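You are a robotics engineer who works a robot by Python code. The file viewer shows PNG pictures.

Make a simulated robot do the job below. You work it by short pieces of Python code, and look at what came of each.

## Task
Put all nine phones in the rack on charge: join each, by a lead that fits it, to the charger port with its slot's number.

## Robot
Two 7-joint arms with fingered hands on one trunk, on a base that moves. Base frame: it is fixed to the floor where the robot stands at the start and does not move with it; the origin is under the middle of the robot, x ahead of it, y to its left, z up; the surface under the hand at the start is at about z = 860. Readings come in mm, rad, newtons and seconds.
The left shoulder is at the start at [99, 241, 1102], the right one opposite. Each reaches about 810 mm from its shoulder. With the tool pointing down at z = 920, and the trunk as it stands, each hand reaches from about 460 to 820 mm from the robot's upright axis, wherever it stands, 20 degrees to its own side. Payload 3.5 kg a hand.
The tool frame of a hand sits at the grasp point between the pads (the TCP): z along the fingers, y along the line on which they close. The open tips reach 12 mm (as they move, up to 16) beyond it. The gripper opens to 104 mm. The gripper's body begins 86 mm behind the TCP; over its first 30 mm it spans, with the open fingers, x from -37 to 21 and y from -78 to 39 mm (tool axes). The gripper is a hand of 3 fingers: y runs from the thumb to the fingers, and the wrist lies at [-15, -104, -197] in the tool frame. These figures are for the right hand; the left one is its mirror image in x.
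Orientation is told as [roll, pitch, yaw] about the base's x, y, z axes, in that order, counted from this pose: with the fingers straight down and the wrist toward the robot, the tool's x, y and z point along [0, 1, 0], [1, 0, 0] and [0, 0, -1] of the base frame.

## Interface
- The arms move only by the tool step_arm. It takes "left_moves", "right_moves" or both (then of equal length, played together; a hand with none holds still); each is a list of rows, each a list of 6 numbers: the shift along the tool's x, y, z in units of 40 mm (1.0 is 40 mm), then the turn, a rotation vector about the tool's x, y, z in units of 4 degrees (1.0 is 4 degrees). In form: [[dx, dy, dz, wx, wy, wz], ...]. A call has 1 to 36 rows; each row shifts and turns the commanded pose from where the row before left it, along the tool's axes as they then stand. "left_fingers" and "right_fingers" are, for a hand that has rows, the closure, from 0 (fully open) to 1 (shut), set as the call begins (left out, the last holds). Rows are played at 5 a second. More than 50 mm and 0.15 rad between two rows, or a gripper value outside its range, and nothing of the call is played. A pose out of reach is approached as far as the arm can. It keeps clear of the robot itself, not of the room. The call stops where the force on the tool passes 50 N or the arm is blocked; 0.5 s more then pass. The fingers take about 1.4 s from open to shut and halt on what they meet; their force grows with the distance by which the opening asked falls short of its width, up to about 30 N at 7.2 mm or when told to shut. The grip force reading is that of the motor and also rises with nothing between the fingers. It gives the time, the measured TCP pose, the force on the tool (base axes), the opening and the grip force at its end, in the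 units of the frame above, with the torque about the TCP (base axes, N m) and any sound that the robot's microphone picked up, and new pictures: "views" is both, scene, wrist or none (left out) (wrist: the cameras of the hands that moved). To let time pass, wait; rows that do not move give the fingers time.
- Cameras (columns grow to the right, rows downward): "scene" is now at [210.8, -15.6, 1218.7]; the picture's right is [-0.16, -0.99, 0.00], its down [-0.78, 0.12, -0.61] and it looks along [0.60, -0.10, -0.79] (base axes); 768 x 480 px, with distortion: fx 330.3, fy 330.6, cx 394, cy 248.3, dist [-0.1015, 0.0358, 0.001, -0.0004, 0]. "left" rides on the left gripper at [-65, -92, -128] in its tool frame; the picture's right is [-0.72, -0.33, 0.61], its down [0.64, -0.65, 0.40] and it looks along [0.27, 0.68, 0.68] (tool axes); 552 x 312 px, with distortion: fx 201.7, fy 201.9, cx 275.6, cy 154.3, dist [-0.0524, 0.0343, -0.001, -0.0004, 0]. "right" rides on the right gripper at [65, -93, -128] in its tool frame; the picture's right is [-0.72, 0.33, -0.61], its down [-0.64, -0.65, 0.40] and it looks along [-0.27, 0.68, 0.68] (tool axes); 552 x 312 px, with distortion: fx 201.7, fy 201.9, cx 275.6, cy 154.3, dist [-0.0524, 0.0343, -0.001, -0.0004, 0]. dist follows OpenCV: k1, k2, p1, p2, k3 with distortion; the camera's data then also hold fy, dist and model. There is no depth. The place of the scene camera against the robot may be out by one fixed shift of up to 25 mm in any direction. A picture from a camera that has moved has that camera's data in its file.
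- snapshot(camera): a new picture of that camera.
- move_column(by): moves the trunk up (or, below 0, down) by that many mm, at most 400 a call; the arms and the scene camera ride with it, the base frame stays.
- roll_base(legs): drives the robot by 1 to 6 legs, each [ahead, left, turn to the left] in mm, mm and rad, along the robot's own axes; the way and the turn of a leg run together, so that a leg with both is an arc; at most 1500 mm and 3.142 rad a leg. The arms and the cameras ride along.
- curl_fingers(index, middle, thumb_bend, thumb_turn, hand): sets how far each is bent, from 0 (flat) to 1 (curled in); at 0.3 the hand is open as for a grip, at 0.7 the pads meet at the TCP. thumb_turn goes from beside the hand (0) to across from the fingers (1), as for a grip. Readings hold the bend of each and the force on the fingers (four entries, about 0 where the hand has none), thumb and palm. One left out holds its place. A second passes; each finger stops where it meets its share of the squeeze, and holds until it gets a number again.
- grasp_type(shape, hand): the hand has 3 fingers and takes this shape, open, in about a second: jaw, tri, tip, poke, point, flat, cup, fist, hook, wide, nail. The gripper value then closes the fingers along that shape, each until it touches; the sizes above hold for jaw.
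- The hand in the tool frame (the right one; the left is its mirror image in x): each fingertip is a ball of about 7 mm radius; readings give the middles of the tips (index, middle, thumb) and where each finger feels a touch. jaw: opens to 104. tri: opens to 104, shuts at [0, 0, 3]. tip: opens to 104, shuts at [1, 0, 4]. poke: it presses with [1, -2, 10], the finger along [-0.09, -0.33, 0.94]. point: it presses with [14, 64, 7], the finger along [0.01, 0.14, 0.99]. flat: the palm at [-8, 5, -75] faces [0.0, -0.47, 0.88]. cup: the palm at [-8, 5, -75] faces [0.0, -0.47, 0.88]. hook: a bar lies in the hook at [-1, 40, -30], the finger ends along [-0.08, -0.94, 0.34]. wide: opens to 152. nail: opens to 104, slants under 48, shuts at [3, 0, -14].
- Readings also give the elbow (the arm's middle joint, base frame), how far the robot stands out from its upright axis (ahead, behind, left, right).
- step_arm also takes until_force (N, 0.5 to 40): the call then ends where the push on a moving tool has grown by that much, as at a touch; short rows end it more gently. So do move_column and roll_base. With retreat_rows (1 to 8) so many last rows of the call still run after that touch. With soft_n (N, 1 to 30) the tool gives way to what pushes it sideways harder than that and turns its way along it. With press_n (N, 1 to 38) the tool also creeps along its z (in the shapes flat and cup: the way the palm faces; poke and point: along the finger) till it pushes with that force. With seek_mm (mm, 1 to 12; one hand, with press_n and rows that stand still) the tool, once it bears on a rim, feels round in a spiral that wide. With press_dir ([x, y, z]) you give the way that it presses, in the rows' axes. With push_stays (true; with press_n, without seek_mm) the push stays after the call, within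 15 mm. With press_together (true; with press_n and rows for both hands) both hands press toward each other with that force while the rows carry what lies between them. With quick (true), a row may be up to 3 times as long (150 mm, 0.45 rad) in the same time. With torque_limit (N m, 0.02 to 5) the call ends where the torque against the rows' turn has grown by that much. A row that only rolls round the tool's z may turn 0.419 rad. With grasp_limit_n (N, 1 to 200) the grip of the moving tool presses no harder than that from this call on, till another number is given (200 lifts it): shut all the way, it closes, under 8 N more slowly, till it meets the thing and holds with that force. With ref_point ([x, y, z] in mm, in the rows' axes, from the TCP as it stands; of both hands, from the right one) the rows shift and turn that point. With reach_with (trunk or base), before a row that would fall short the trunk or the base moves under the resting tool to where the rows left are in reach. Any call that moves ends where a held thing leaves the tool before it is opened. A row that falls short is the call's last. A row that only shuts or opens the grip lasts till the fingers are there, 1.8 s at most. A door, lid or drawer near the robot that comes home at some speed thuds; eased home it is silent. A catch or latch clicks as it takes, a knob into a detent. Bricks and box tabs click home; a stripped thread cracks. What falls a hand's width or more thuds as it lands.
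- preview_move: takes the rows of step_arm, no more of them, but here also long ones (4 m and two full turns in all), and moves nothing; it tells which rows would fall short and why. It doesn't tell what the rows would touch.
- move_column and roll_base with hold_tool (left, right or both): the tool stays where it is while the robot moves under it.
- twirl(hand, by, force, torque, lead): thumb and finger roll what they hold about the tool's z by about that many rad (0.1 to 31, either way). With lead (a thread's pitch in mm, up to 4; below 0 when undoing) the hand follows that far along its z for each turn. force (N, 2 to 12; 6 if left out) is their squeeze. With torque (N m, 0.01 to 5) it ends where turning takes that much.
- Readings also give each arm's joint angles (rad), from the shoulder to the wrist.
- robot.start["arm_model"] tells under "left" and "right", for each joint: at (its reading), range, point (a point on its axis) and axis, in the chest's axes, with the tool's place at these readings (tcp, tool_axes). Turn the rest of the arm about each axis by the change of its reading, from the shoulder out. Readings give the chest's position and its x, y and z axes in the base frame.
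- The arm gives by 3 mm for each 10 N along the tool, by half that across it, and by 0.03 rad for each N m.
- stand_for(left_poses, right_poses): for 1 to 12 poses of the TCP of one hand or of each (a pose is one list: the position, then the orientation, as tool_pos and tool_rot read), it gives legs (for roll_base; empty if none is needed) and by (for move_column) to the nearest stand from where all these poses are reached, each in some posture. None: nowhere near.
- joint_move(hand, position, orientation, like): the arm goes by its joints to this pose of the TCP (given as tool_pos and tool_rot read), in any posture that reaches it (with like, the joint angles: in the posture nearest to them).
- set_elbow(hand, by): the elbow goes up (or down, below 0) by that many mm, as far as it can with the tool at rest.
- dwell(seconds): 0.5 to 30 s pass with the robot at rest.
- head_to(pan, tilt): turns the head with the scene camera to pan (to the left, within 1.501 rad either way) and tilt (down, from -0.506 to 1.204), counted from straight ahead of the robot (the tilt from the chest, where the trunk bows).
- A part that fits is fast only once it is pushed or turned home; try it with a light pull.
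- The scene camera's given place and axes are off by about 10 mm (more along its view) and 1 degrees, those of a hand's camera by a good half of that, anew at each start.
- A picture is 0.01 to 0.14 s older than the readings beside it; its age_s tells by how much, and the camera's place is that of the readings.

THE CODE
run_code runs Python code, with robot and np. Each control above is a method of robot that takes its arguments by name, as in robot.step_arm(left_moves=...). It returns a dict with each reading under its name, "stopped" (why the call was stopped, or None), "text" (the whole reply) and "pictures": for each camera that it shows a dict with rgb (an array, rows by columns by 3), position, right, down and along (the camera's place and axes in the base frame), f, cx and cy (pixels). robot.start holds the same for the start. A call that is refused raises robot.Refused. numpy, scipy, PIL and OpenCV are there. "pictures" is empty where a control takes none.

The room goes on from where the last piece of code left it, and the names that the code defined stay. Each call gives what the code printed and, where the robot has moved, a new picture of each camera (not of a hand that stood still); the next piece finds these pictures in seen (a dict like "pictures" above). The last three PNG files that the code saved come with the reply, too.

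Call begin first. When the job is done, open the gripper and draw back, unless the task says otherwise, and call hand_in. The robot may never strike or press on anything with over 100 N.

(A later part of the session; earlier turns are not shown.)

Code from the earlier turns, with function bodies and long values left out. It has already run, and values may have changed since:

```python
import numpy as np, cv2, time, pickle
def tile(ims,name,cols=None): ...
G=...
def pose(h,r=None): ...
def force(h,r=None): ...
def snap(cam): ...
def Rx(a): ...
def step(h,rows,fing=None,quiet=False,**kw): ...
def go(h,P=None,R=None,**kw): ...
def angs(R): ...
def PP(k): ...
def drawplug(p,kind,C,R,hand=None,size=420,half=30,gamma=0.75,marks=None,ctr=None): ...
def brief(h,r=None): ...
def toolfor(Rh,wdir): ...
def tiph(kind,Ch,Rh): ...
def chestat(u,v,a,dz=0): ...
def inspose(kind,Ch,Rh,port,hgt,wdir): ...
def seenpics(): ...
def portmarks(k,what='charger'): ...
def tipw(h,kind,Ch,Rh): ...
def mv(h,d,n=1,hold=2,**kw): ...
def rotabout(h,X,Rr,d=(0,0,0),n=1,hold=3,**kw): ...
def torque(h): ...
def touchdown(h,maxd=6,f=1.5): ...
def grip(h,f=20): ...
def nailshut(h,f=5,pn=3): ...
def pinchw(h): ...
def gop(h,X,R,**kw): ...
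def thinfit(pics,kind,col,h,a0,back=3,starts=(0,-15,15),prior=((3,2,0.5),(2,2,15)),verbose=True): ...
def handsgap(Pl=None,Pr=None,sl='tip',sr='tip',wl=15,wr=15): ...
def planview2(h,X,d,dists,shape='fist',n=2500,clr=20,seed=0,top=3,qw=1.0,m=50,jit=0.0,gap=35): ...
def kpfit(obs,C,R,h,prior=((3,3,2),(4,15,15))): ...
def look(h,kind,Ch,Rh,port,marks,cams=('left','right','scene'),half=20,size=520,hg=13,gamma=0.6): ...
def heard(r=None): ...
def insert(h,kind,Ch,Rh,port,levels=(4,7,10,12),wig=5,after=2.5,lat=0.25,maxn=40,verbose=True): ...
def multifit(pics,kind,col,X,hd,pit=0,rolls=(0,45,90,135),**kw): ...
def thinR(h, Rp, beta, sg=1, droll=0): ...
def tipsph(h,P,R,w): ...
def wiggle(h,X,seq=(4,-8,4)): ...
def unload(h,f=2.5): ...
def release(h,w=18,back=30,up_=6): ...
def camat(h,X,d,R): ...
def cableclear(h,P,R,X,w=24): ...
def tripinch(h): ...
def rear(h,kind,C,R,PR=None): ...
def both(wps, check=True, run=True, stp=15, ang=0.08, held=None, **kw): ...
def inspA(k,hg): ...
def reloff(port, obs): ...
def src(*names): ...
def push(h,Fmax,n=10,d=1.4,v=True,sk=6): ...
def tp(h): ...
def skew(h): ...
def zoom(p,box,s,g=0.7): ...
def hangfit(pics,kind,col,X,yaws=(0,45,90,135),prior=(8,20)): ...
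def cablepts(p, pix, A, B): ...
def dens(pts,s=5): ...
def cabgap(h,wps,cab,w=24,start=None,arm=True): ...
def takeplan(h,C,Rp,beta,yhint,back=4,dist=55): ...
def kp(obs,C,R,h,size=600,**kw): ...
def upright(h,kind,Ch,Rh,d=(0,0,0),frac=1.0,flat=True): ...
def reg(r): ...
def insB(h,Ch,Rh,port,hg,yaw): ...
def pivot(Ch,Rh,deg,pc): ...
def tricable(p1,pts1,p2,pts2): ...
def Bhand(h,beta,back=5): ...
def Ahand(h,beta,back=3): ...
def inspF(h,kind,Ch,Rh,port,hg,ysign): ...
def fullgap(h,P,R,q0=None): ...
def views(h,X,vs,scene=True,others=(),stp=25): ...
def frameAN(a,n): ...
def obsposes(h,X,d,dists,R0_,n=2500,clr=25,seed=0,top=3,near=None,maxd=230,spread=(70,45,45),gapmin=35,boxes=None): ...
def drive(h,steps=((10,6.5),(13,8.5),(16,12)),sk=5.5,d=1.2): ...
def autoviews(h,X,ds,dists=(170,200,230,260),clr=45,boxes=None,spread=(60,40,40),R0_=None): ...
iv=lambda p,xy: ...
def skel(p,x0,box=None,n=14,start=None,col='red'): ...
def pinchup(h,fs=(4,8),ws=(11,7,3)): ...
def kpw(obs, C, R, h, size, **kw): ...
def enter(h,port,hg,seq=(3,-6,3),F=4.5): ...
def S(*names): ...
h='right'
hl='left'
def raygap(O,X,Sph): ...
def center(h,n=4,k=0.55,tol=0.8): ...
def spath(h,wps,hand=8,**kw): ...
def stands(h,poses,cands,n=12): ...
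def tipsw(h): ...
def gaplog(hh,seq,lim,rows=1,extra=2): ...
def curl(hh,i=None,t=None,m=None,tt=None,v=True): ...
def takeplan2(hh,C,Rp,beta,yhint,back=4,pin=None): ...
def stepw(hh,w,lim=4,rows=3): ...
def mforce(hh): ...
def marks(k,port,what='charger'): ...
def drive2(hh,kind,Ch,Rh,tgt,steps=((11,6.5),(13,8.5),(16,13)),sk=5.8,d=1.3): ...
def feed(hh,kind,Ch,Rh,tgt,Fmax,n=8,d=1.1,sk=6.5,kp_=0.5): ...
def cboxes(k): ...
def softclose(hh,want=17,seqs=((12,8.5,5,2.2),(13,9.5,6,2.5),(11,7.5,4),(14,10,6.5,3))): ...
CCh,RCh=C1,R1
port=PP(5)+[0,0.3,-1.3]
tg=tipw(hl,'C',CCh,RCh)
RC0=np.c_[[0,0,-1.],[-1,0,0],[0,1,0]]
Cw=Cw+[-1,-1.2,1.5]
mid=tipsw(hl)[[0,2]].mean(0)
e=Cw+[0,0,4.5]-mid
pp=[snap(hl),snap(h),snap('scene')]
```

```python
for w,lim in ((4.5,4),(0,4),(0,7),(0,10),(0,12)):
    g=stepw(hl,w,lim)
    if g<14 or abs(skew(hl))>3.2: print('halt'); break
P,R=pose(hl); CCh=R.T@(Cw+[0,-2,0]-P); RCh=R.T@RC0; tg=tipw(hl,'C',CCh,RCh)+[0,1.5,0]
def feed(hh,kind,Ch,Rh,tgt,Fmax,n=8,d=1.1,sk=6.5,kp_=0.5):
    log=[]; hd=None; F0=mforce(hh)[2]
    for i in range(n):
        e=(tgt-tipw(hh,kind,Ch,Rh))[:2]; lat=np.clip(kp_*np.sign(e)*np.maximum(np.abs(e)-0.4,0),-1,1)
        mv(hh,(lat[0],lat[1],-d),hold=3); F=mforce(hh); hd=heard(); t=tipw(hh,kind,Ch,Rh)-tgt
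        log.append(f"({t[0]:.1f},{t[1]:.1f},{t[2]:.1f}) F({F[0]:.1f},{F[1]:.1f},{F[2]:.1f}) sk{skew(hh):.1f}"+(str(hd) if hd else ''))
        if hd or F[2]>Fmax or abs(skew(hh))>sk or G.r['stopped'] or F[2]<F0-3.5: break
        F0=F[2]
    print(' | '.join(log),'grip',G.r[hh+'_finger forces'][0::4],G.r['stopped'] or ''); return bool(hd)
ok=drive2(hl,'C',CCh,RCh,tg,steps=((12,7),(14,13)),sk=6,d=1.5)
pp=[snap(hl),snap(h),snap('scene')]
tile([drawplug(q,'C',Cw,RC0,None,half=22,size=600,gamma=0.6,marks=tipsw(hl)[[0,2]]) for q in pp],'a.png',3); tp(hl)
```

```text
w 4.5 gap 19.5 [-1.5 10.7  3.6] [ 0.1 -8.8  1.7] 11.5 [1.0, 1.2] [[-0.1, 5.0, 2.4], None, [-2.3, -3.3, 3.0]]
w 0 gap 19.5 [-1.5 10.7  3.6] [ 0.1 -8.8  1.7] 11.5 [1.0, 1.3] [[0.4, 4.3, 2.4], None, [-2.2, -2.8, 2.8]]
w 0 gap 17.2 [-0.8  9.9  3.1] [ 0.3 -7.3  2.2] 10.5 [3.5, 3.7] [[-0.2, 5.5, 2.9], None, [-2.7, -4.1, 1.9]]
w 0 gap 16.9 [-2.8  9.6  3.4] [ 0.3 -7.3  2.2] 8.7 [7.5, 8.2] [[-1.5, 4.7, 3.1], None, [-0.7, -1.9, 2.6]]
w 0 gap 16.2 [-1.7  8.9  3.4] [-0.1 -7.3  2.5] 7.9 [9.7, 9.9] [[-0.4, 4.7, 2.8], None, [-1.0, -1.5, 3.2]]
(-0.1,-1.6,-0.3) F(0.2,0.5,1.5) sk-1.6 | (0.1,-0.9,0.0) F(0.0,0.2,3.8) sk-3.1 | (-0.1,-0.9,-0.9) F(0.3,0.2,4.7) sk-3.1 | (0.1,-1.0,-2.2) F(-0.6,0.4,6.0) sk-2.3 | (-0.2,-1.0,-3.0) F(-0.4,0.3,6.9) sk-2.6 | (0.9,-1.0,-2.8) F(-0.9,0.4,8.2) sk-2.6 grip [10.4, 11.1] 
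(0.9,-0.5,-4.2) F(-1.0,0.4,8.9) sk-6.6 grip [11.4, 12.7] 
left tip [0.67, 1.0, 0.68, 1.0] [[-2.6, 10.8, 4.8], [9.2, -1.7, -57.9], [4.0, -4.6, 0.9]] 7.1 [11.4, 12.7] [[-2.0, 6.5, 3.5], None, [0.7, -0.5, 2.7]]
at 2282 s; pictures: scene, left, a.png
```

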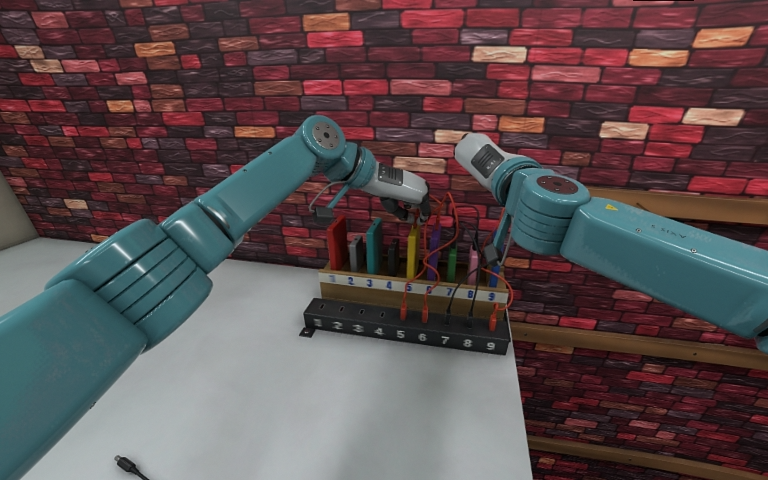

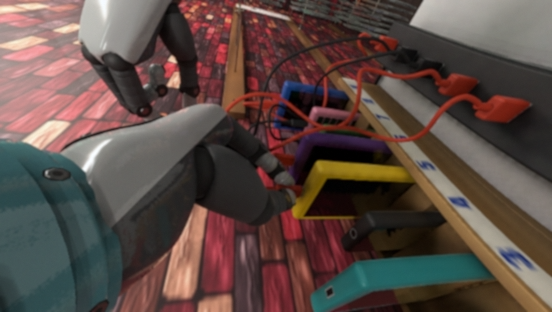

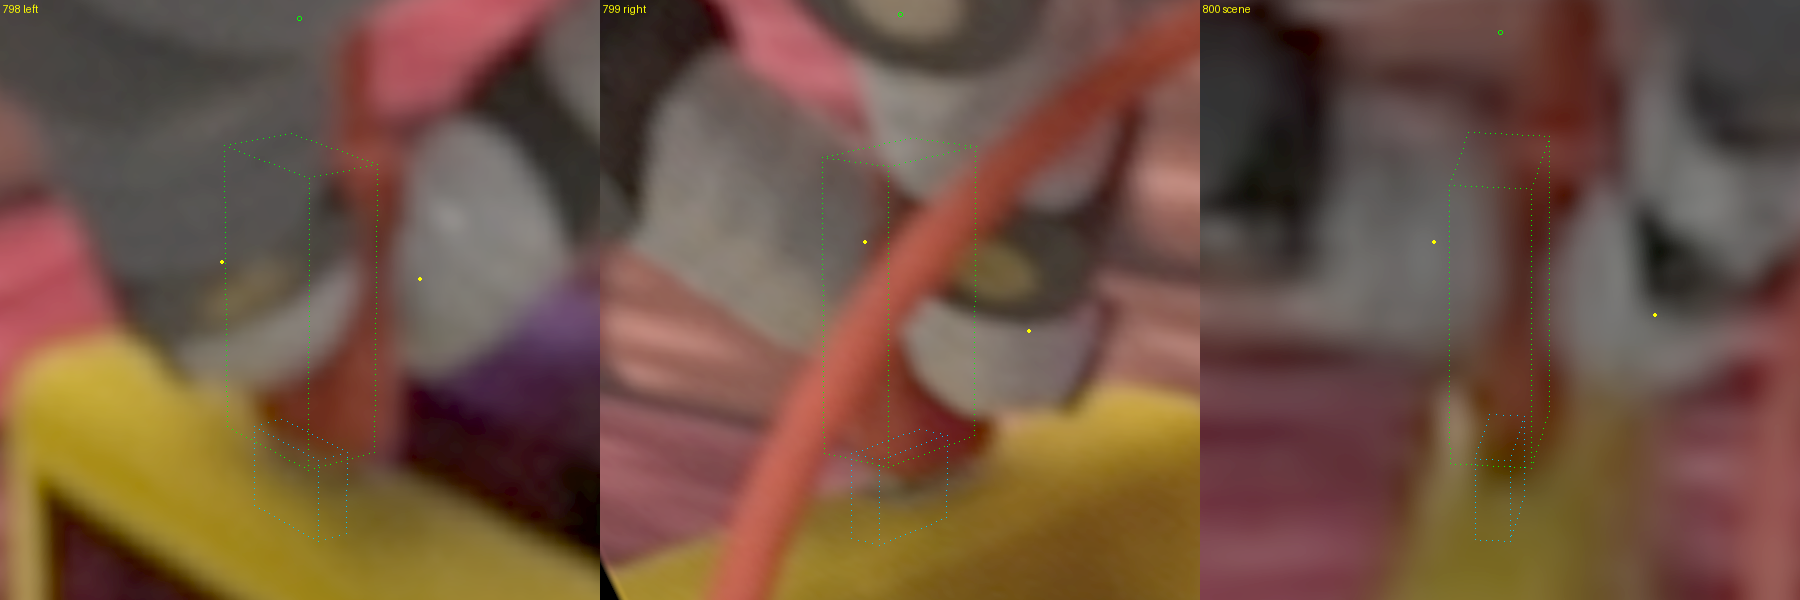

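```python
import time
print(brief(hl)); print(skew(hl), tg, port, tipw(hl,'C',CCh,RCh)); print(angs(pose(hl)[1]))
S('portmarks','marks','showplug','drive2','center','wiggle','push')
ps_=look(hl,'C',CCh,RCh,port,[],half=22)
```

```text
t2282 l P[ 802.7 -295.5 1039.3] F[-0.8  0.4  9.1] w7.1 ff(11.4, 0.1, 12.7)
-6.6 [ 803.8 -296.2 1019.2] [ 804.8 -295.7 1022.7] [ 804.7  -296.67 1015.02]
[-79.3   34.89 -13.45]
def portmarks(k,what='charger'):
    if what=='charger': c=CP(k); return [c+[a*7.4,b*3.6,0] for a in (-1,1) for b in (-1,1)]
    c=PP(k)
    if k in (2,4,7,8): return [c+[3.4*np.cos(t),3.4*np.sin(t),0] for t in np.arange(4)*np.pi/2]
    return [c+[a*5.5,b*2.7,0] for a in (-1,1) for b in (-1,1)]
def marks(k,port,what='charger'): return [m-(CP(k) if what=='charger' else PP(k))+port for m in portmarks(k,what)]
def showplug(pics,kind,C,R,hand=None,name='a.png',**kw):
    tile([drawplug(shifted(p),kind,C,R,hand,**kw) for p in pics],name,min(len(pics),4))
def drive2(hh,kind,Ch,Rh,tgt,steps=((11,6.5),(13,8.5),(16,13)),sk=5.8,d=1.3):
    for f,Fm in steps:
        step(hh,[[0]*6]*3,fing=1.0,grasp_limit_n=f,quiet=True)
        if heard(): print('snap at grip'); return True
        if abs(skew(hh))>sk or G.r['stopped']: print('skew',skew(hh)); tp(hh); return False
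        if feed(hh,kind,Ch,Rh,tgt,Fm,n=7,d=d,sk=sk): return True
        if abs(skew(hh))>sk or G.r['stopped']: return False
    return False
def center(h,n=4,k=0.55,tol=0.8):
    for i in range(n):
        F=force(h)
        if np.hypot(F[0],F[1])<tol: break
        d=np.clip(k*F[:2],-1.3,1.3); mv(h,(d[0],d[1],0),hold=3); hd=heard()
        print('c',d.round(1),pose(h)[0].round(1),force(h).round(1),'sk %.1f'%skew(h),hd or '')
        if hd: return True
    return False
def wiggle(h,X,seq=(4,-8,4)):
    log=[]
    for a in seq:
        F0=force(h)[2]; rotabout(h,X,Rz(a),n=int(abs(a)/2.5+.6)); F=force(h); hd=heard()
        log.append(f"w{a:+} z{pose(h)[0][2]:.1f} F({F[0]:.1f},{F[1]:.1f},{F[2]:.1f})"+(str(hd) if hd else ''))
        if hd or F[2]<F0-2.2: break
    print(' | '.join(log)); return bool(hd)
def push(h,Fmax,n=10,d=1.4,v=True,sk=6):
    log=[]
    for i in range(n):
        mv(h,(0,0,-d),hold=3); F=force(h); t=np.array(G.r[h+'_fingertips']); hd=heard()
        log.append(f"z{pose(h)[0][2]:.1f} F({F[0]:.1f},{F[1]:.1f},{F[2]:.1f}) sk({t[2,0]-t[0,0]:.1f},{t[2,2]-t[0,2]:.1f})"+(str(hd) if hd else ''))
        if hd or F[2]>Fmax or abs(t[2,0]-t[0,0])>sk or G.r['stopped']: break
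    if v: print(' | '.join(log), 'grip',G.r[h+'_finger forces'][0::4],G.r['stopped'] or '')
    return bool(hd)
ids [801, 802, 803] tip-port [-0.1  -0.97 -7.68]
at 2282 s; pictures: a.png
```

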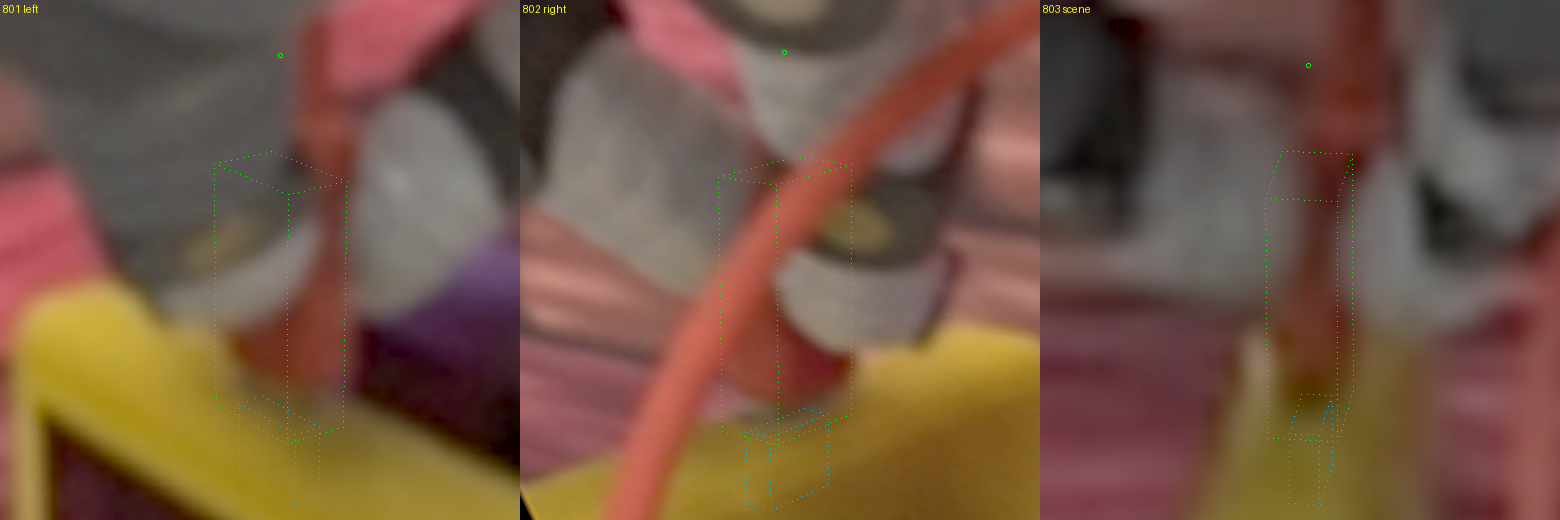

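```python
for i in range(2):
    rotabout(hl,port+[0,0,3],Rx(-3.5)); print(brief(hl),'sk %.1f'%skew(hl),heard())
    if heard() or abs(skew(hl))>7.5: break
ps_=look(hl,'C',CCh,RCh,port,[],half=22)
```

```text
t2283 l P[ 802.  -294.5 1038.7] F[-0.8 -0.   8.3] w7.0 ff(11.6, 0.0, 12.5) | heard: snap sk -5.1 ['heard: snap']
ids [804, 805, 806] tip-port [-0.79 -1.34 -8.17]
at 2283 s; pictures: scene, left, a.png
```

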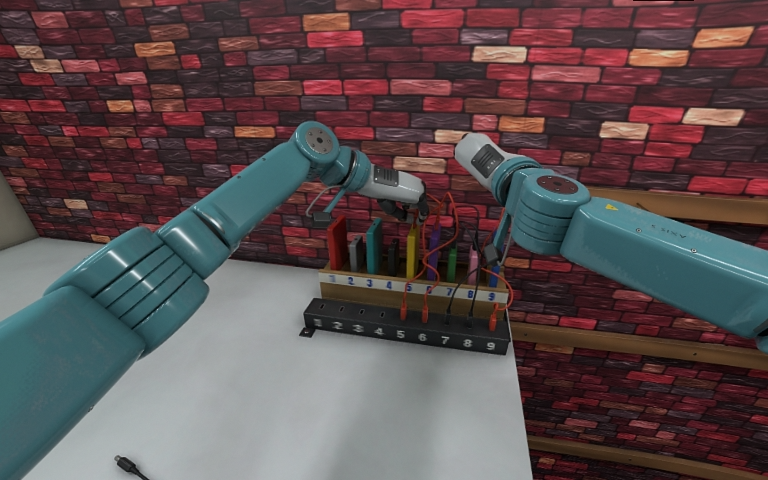

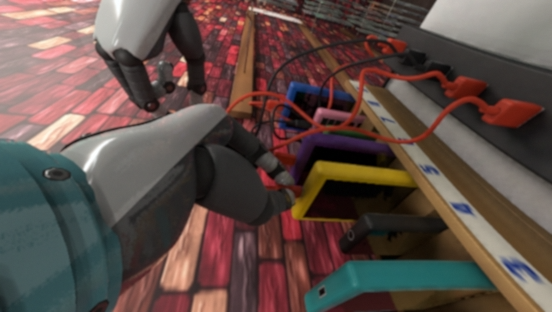

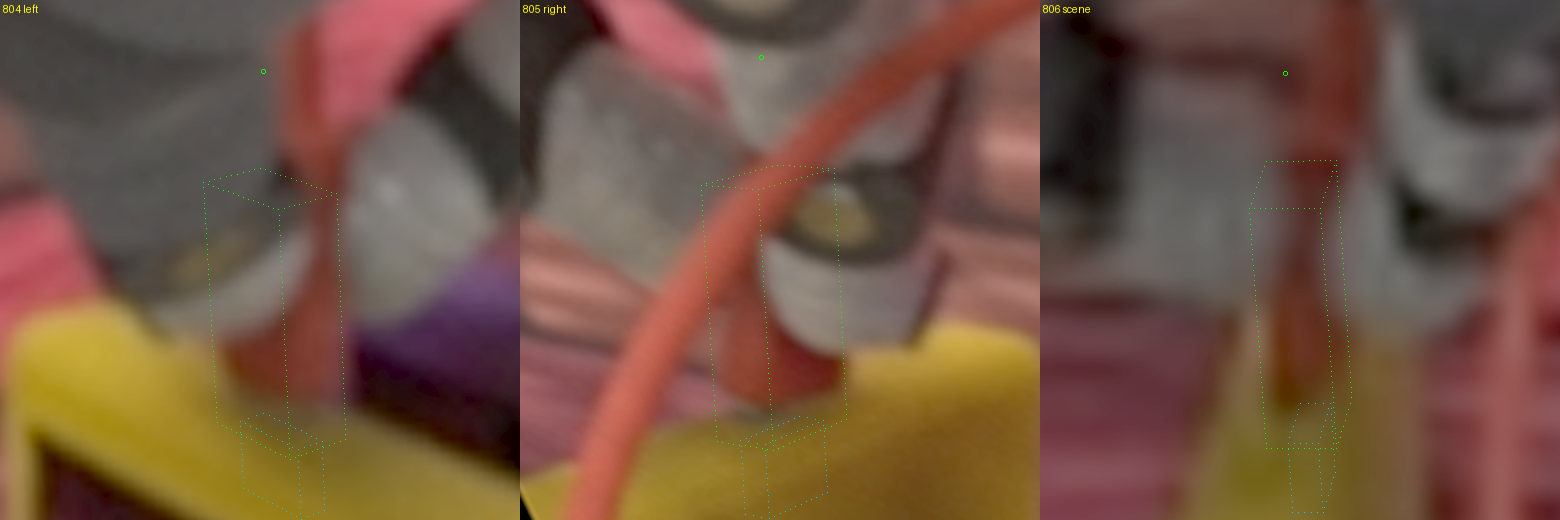

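```python
mv(hl,(0,0,-1),hold=3); print(brief(hl),skew(hl))
unload(hl)
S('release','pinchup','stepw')
step(hl,[[0]*6]*4,fing=1-17/104,quiet=True); print(brief(hl))
ps_=look(hl,'C',CCh,RCh,port,[],half=30)
```

```text
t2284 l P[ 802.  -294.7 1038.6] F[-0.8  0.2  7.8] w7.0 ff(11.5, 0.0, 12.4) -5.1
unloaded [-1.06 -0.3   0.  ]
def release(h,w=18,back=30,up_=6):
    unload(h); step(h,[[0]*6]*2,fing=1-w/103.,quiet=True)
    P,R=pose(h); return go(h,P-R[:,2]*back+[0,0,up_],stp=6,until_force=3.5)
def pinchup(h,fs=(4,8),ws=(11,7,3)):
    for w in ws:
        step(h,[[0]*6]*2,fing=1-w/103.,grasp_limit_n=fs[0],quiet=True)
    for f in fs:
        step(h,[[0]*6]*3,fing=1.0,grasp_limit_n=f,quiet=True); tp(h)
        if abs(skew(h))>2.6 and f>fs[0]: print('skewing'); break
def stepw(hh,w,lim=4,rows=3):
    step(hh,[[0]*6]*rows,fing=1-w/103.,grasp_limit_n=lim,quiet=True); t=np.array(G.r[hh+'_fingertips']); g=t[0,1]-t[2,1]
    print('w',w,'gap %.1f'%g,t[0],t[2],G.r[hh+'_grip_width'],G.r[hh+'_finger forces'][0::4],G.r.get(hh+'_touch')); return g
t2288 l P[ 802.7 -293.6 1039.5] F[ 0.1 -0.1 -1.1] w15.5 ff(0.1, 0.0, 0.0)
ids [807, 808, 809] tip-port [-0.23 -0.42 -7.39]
at 2288 s; pictures: scene, left, a.png
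```

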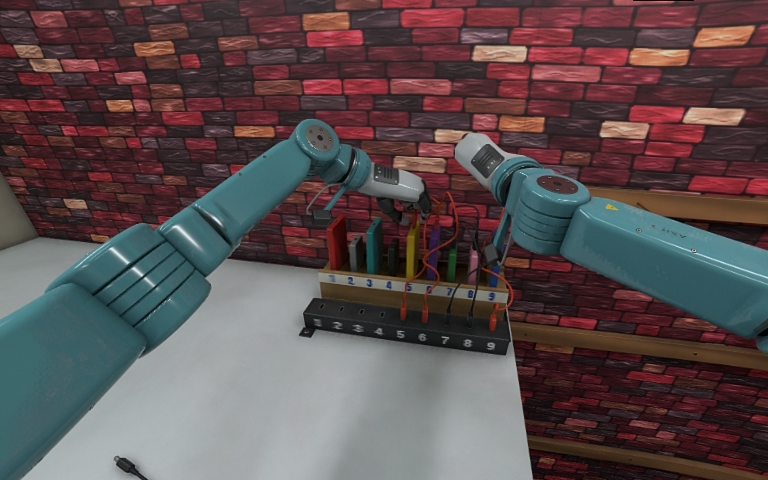

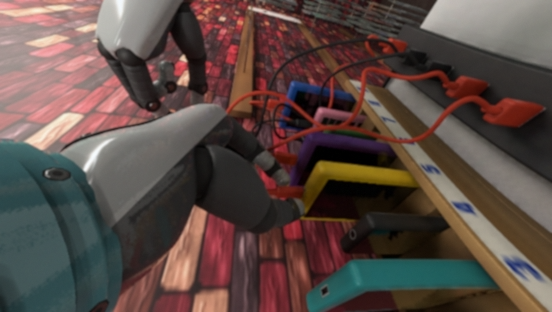

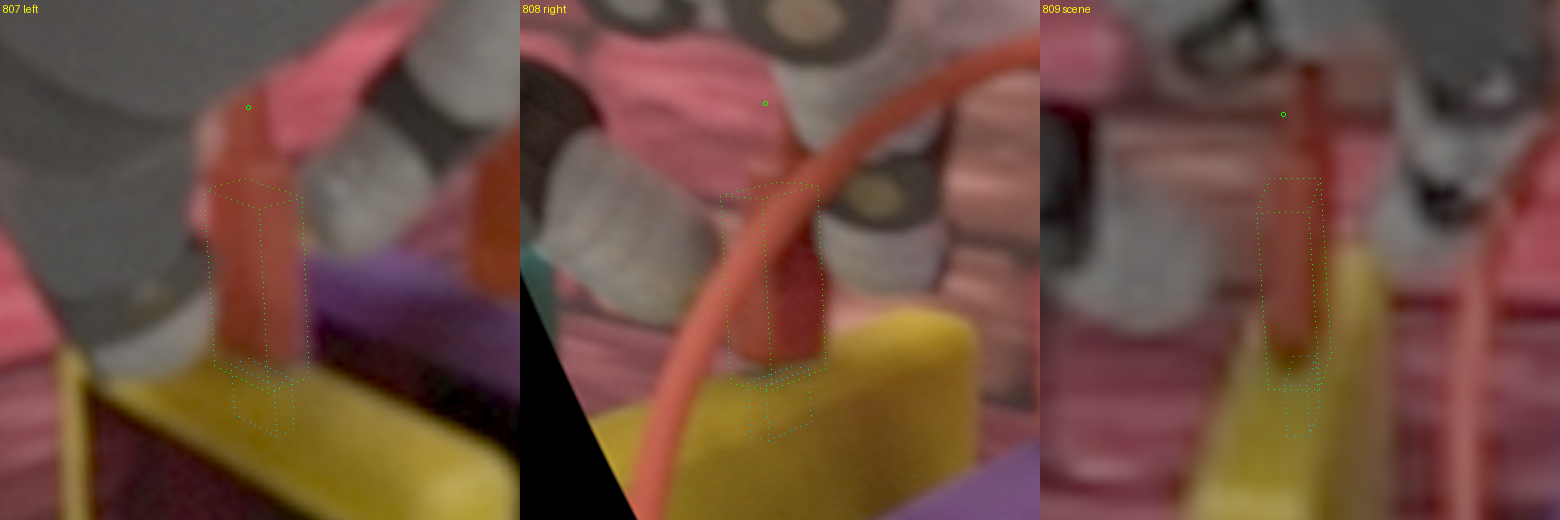

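```python
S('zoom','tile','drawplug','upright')
ims=[]
for p in ps_:
    for k in (5,6):
        try:
            ims.append(drawplug(p,'C',PP(k)+[0,0,11-1.3],RC0,None,half=22,size=400,gamma=0.6))
        except Exception as e: print(e)
tile(ims,'a.png',2)
```

```text
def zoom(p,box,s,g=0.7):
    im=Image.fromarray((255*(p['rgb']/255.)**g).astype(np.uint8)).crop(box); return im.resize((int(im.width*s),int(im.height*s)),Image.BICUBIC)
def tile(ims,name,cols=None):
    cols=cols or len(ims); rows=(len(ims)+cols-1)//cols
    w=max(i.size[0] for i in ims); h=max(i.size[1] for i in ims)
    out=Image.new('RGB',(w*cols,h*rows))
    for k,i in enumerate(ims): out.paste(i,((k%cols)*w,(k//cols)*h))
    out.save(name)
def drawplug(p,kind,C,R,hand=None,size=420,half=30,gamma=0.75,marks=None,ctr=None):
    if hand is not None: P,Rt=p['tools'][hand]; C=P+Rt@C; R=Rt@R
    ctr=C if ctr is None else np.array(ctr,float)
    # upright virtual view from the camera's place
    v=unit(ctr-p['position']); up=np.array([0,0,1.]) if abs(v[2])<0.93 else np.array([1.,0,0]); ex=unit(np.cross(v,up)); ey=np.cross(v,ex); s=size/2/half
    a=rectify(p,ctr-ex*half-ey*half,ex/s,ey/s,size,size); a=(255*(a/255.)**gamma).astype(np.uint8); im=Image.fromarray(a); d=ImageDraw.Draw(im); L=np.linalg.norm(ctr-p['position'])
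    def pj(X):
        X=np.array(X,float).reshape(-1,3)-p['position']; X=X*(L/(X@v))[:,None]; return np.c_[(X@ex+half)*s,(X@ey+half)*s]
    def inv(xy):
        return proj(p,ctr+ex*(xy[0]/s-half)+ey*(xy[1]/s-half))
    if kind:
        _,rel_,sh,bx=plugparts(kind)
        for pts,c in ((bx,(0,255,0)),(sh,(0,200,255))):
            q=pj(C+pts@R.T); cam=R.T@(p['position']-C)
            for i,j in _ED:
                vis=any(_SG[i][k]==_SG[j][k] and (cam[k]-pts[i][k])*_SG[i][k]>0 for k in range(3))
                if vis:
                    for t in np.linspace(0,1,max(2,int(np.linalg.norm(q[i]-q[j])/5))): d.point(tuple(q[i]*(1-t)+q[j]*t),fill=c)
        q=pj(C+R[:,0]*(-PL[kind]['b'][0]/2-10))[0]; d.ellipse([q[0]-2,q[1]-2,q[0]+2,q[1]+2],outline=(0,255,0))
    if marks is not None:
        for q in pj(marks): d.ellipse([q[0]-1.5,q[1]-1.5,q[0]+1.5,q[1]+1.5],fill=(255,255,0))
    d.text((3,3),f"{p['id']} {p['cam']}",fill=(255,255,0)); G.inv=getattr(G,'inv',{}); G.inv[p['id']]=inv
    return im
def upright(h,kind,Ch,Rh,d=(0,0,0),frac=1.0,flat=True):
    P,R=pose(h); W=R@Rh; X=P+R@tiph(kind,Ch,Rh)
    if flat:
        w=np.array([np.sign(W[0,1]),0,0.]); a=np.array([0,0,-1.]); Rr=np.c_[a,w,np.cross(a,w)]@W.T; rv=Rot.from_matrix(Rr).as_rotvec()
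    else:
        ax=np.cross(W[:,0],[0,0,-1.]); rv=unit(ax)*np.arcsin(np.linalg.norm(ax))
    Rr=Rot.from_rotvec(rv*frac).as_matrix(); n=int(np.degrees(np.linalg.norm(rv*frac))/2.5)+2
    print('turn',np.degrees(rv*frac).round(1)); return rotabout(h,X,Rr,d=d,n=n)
at 2288 s; pictures: a.png
```

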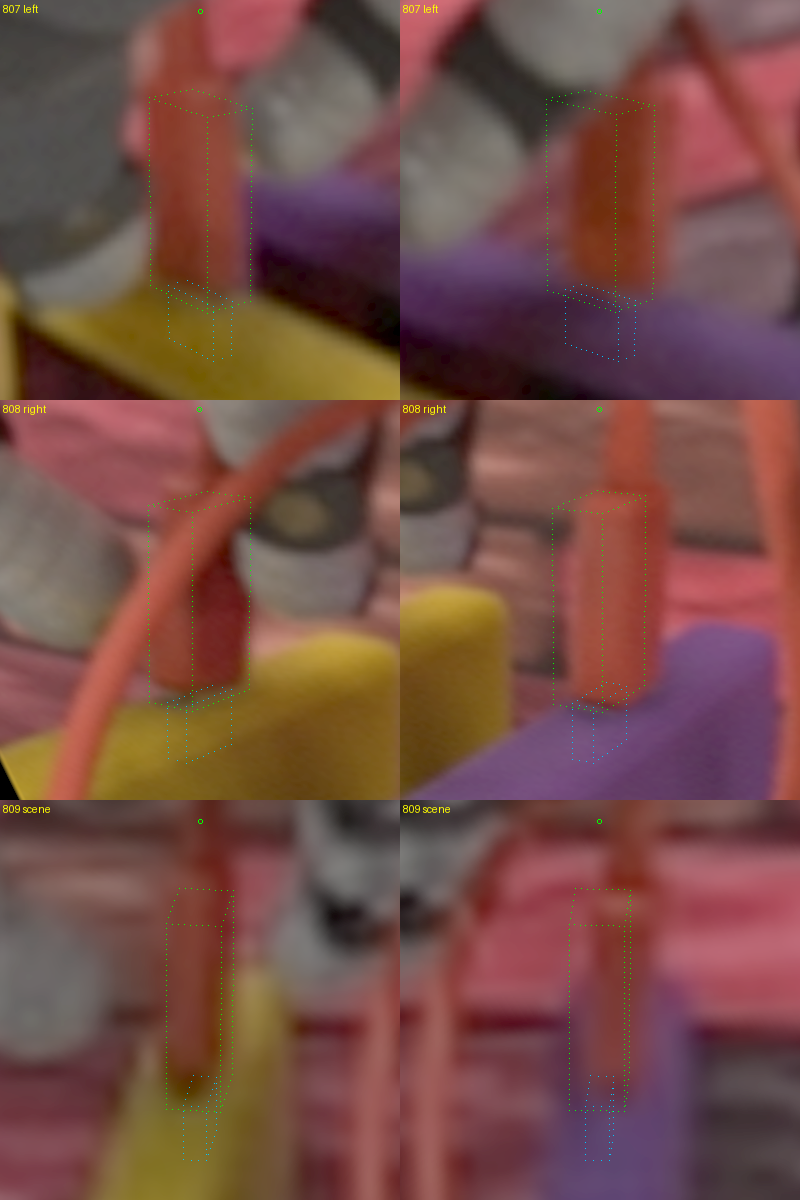

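```python
mv(hl,(0,-0.5,1.0),hold=2)
for w,l in ((11,4),(7,4),(4.5,4),(0,4),(0,7),(0,10)):
    g=stepw(hl,w,l)
print(brief(hl),skew(hl))
ps_=look(hl,'C',CCh,RCh,port,[],half=22)
```

```text
w 11 gap 21.6 [-1.1 10.1  3.2] [ -0.1 -11.5   2.3] 11.3 [0.0, 0.1] None
w 7 gap 20.5 [-1.1 10.1  3.2] [  0.3 -10.4   2.7] 11.2 [1.6, 1.6] [[0.2, 4.1, 2.3], None, [-2.4, -4.6, 3.1]]
w 4.5 gap 20.5 [-1.1 10.1  3.2] [  0.3 -10.4   2.7] 11.2 [1.5, 1.4] [[0.1, 4.2, 2.3], None, [-2.4, -4.5, 3.2]]
w 0 gap 20.5 [-1.1 10.1  3.2] [  0.3 -10.4   2.7] 11.2 [1.6, 1.6] [[-1.0, 4.2, 2.4], None, [-1.7, -3.6, 3.2]]
w 0 gap 19.1 [-1.3  9.3  2.6] [-0.2 -9.8  2. ] 9.2 [4.4, 4.4] [[-0.6, 4.1, 1.1], None, [-2.5, -3.5, 3.6]]
w 0 gap 17.5 [-2.3  7.7  3.2] [-0.2 -9.8  2. ] 9.1 [7.5, 7.4] [[-0.4, 3.9, 2.4], None, [-1.0, -3.1, 3.3]]
t2295 l P[ 802.9 -293.6 1040.3] F[1.2 0.6 0.2] w9.1 ff(7.5, 0.0, 7.4) -2.0999999999999996
ids [810, 811, 812] tip-port [-0.03 -0.37 -6.59]
at 2295 s; pictures: scene, left, a.png
```

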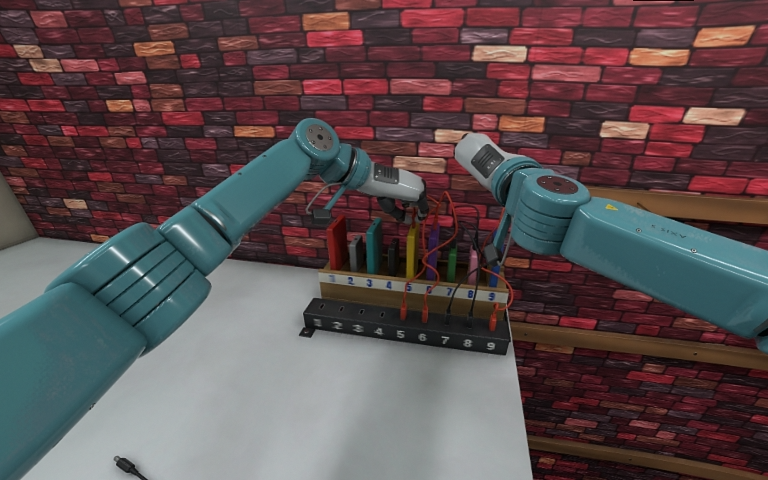

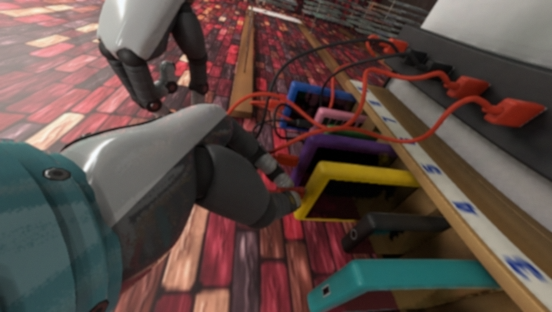

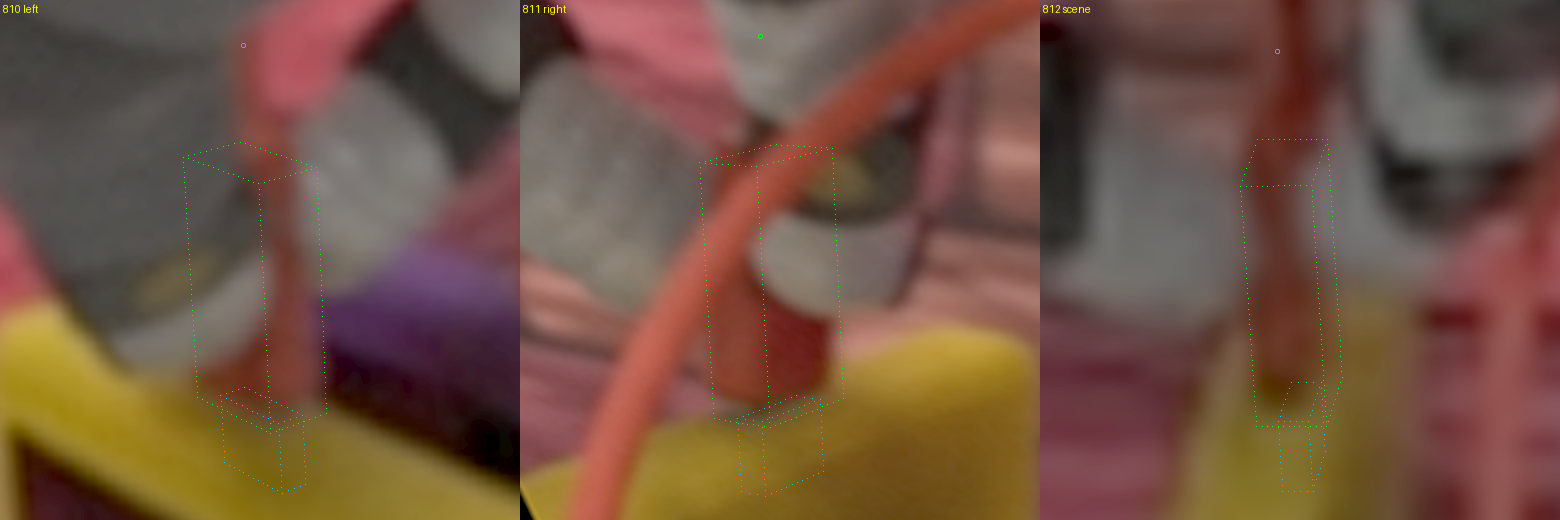

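```python
stepw(hl,0,13)
push(hl,9.8,n=8,d=1.2,sk=6.2)
ps_=look(hl,'C',CCh,RCh,port,[],half=22)
```

```text
w 0 gap 18.2 [-0.8  8.4  2.4] [-0.2 -9.8  2. ] 8.5 [10.2, 10.2] [[-0.9, 4.2, 2.9], None, [-1.1, -2.9, 2.7]]
z1039.1 F(0.3,0.6,1.0) sk(0.6,-0.4) | z1038.8 F(-0.5,0.8,3.7) sk(0.6,-0.4) | z1038.6 F(-0.5,-0.0,4.9) sk(0.6,-0.4) | z1037.9 F(-0.3,0.6,6.2) sk(1.0,-0.2) | z1038.9 F(0.4,0.2,6.2) sk(1.0,-0.2) | z1039.1 F(-0.2,0.3,8.1) sk(1.4,-1.0) | z1039.5 F(0.5,1.1,8.3) sk(1.4,-1.0) | z1036.6 F(-0.6,0.9,7.3) sk(2.6,-2.3) grip [12.2, 12.5] 
ids [813, 814, 815] tip-port [ -0.14  -2.82 -10.27]
at 2303 s; pictures: scene, left, a.png
```

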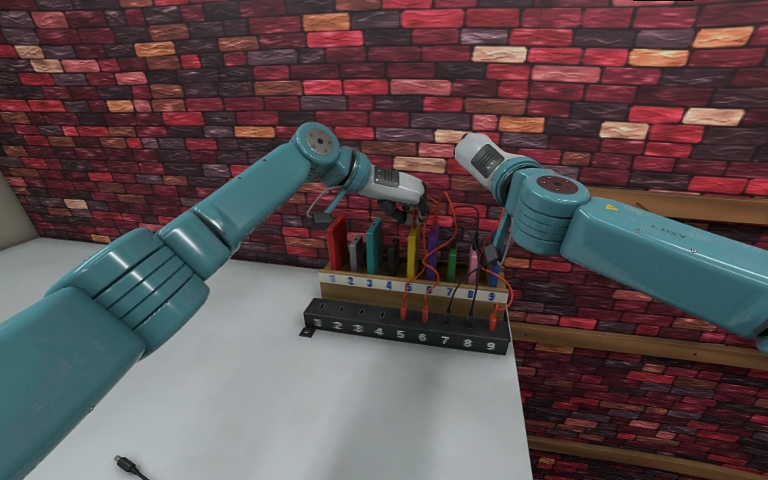

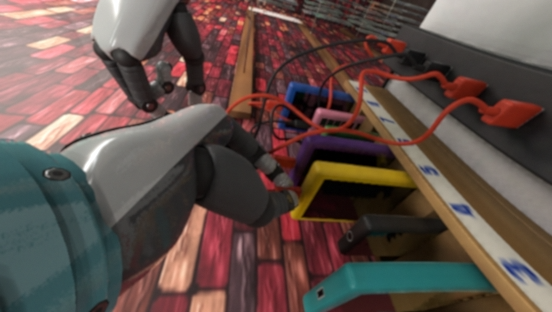

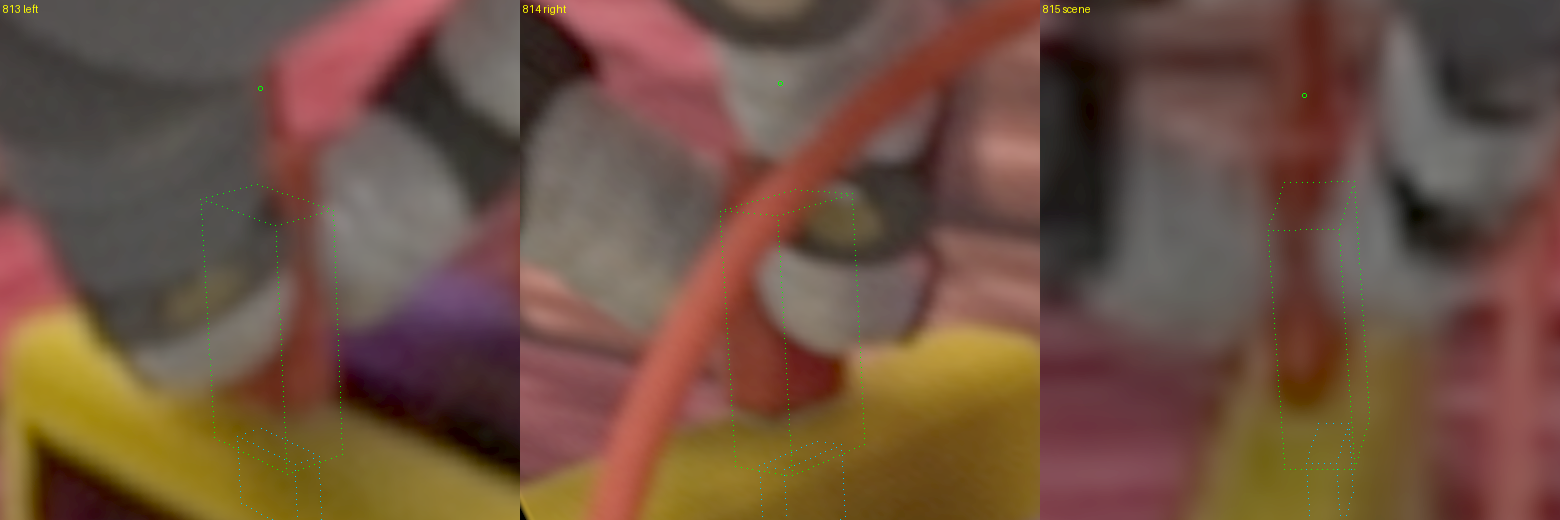

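```python
push(hl,9.5,n=3,d=1.0,sk=5.5)
unload(hl)
step(hl,[[0]*6]*4,fing=1-17/104,quiet=True); print(brief(hl))
ps_=[snap(c) for c in ('left','right','scene')]
ims=[]
for p in ps_:
    for k in (5,6):
        ims.append(drawplug(p,'C',PP(k)+[0,0,11-1.3],RC0,None,half=22,size=400,gamma=0.6))
tile(ims,'a.png',2)
```

```text
z1036.0 F(-1.6,0.7,8.7) sk(3.2,-2.2) | z1035.7 F(-1.5,0.5,9.1) sk(2.8,-2.4) | z1034.7 F(-1.8,-0.4,9.9) sk(2.5,-2.6) grip [12.6, 13.0] 
unloaded [-1.31 -0.16  2.3 ]
t2310 l P[ 802.4 -294.1 1035.2] F[-0.8  0.2  0.5] w16.7 ff(0.0, 0.0, 0.0)
at 2310 s; pictures: scene, left, a.png
```

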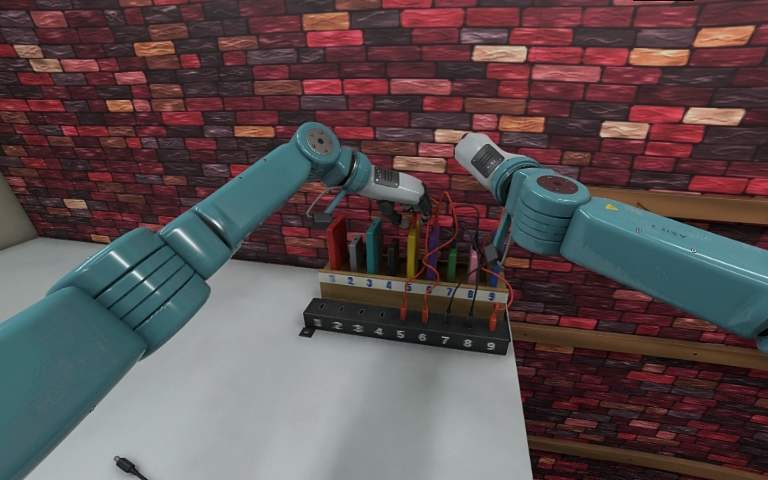

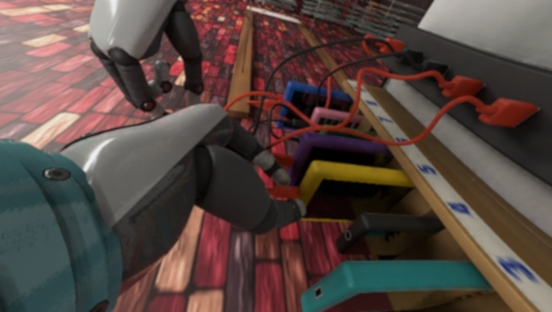

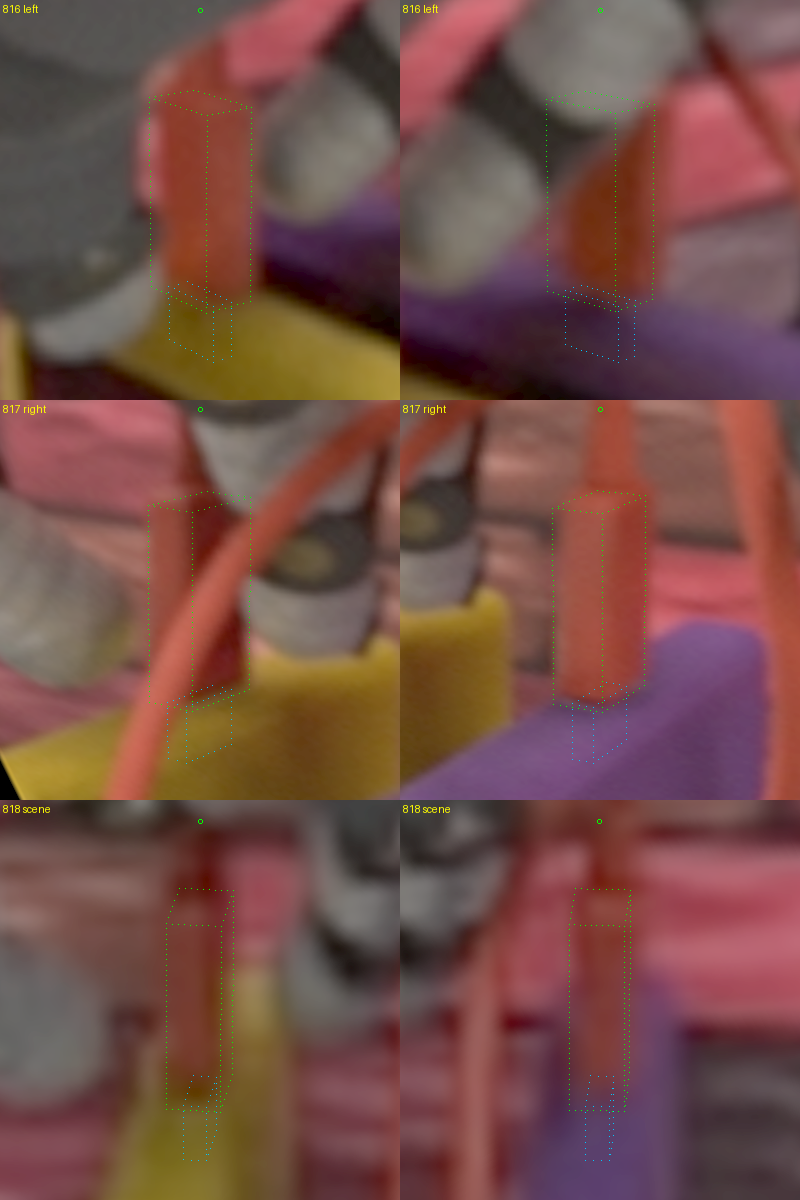

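```python
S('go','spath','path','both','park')
P,R=pose(hl); print(R[:,2])
go(hl,P+[0,0,6],stp=3,until_force=3); print(brief(hl))
P,R=pose(hl); go(hl,P-R[:,2]*14+[0,0,2],stp=4,until_force=3); print(brief(hl))
ps_=[snap(c) for c in ('left','right','scene')]
tile([drawplug(p,None,PP(5)+[0,0,45],RC0,None,half=90,size=600,gamma=0.6) for p in ps_],'a.png')
```

```text
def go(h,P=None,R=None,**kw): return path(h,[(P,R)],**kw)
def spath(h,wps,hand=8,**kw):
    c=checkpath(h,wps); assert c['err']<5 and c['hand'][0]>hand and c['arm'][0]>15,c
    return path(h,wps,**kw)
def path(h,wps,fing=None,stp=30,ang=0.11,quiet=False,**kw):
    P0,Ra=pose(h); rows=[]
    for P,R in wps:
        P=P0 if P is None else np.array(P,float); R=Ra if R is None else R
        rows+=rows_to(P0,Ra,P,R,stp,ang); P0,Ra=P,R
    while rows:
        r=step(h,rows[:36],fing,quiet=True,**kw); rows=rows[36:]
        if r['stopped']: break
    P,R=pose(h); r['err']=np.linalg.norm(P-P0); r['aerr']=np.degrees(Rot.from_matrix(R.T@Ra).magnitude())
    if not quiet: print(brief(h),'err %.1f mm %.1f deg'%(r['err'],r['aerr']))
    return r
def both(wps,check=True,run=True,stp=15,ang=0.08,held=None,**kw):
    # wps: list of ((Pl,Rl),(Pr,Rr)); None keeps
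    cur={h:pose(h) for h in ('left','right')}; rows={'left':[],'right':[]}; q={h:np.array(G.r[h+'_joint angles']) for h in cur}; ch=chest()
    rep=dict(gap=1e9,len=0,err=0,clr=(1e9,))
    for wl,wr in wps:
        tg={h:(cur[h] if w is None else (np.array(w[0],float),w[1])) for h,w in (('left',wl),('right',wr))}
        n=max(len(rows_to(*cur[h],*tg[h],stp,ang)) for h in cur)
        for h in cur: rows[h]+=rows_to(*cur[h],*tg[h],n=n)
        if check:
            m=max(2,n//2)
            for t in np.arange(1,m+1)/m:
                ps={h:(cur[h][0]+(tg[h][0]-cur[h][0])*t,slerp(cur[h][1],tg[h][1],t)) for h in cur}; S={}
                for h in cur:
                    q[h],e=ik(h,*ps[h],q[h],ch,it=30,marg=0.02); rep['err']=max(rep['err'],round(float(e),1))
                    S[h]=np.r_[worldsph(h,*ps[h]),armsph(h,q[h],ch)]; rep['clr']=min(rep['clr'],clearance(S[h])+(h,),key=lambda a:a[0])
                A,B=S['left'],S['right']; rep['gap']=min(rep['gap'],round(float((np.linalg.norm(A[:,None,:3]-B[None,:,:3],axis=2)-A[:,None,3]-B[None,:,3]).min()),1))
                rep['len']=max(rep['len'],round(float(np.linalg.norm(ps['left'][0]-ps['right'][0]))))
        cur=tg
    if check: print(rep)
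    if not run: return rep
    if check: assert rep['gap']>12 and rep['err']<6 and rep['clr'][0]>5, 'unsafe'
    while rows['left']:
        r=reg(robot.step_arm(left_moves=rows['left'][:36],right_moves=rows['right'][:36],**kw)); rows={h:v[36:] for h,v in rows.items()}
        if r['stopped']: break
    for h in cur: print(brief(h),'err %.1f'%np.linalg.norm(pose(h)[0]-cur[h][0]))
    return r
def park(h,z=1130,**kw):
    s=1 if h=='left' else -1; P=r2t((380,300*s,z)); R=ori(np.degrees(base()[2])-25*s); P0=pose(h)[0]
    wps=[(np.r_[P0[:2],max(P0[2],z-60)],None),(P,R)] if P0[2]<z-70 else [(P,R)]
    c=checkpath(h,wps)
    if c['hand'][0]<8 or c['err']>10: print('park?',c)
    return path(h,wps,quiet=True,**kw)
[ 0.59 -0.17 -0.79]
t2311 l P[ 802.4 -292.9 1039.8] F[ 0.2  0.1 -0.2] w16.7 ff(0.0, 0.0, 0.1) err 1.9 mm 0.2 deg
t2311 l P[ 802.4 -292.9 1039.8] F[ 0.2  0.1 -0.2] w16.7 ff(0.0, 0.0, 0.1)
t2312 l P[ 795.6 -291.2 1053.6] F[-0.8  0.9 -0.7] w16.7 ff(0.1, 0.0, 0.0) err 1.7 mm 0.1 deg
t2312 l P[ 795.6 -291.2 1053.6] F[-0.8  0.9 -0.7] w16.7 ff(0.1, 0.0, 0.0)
at 2312 s; pictures: scene, left, a.png
```

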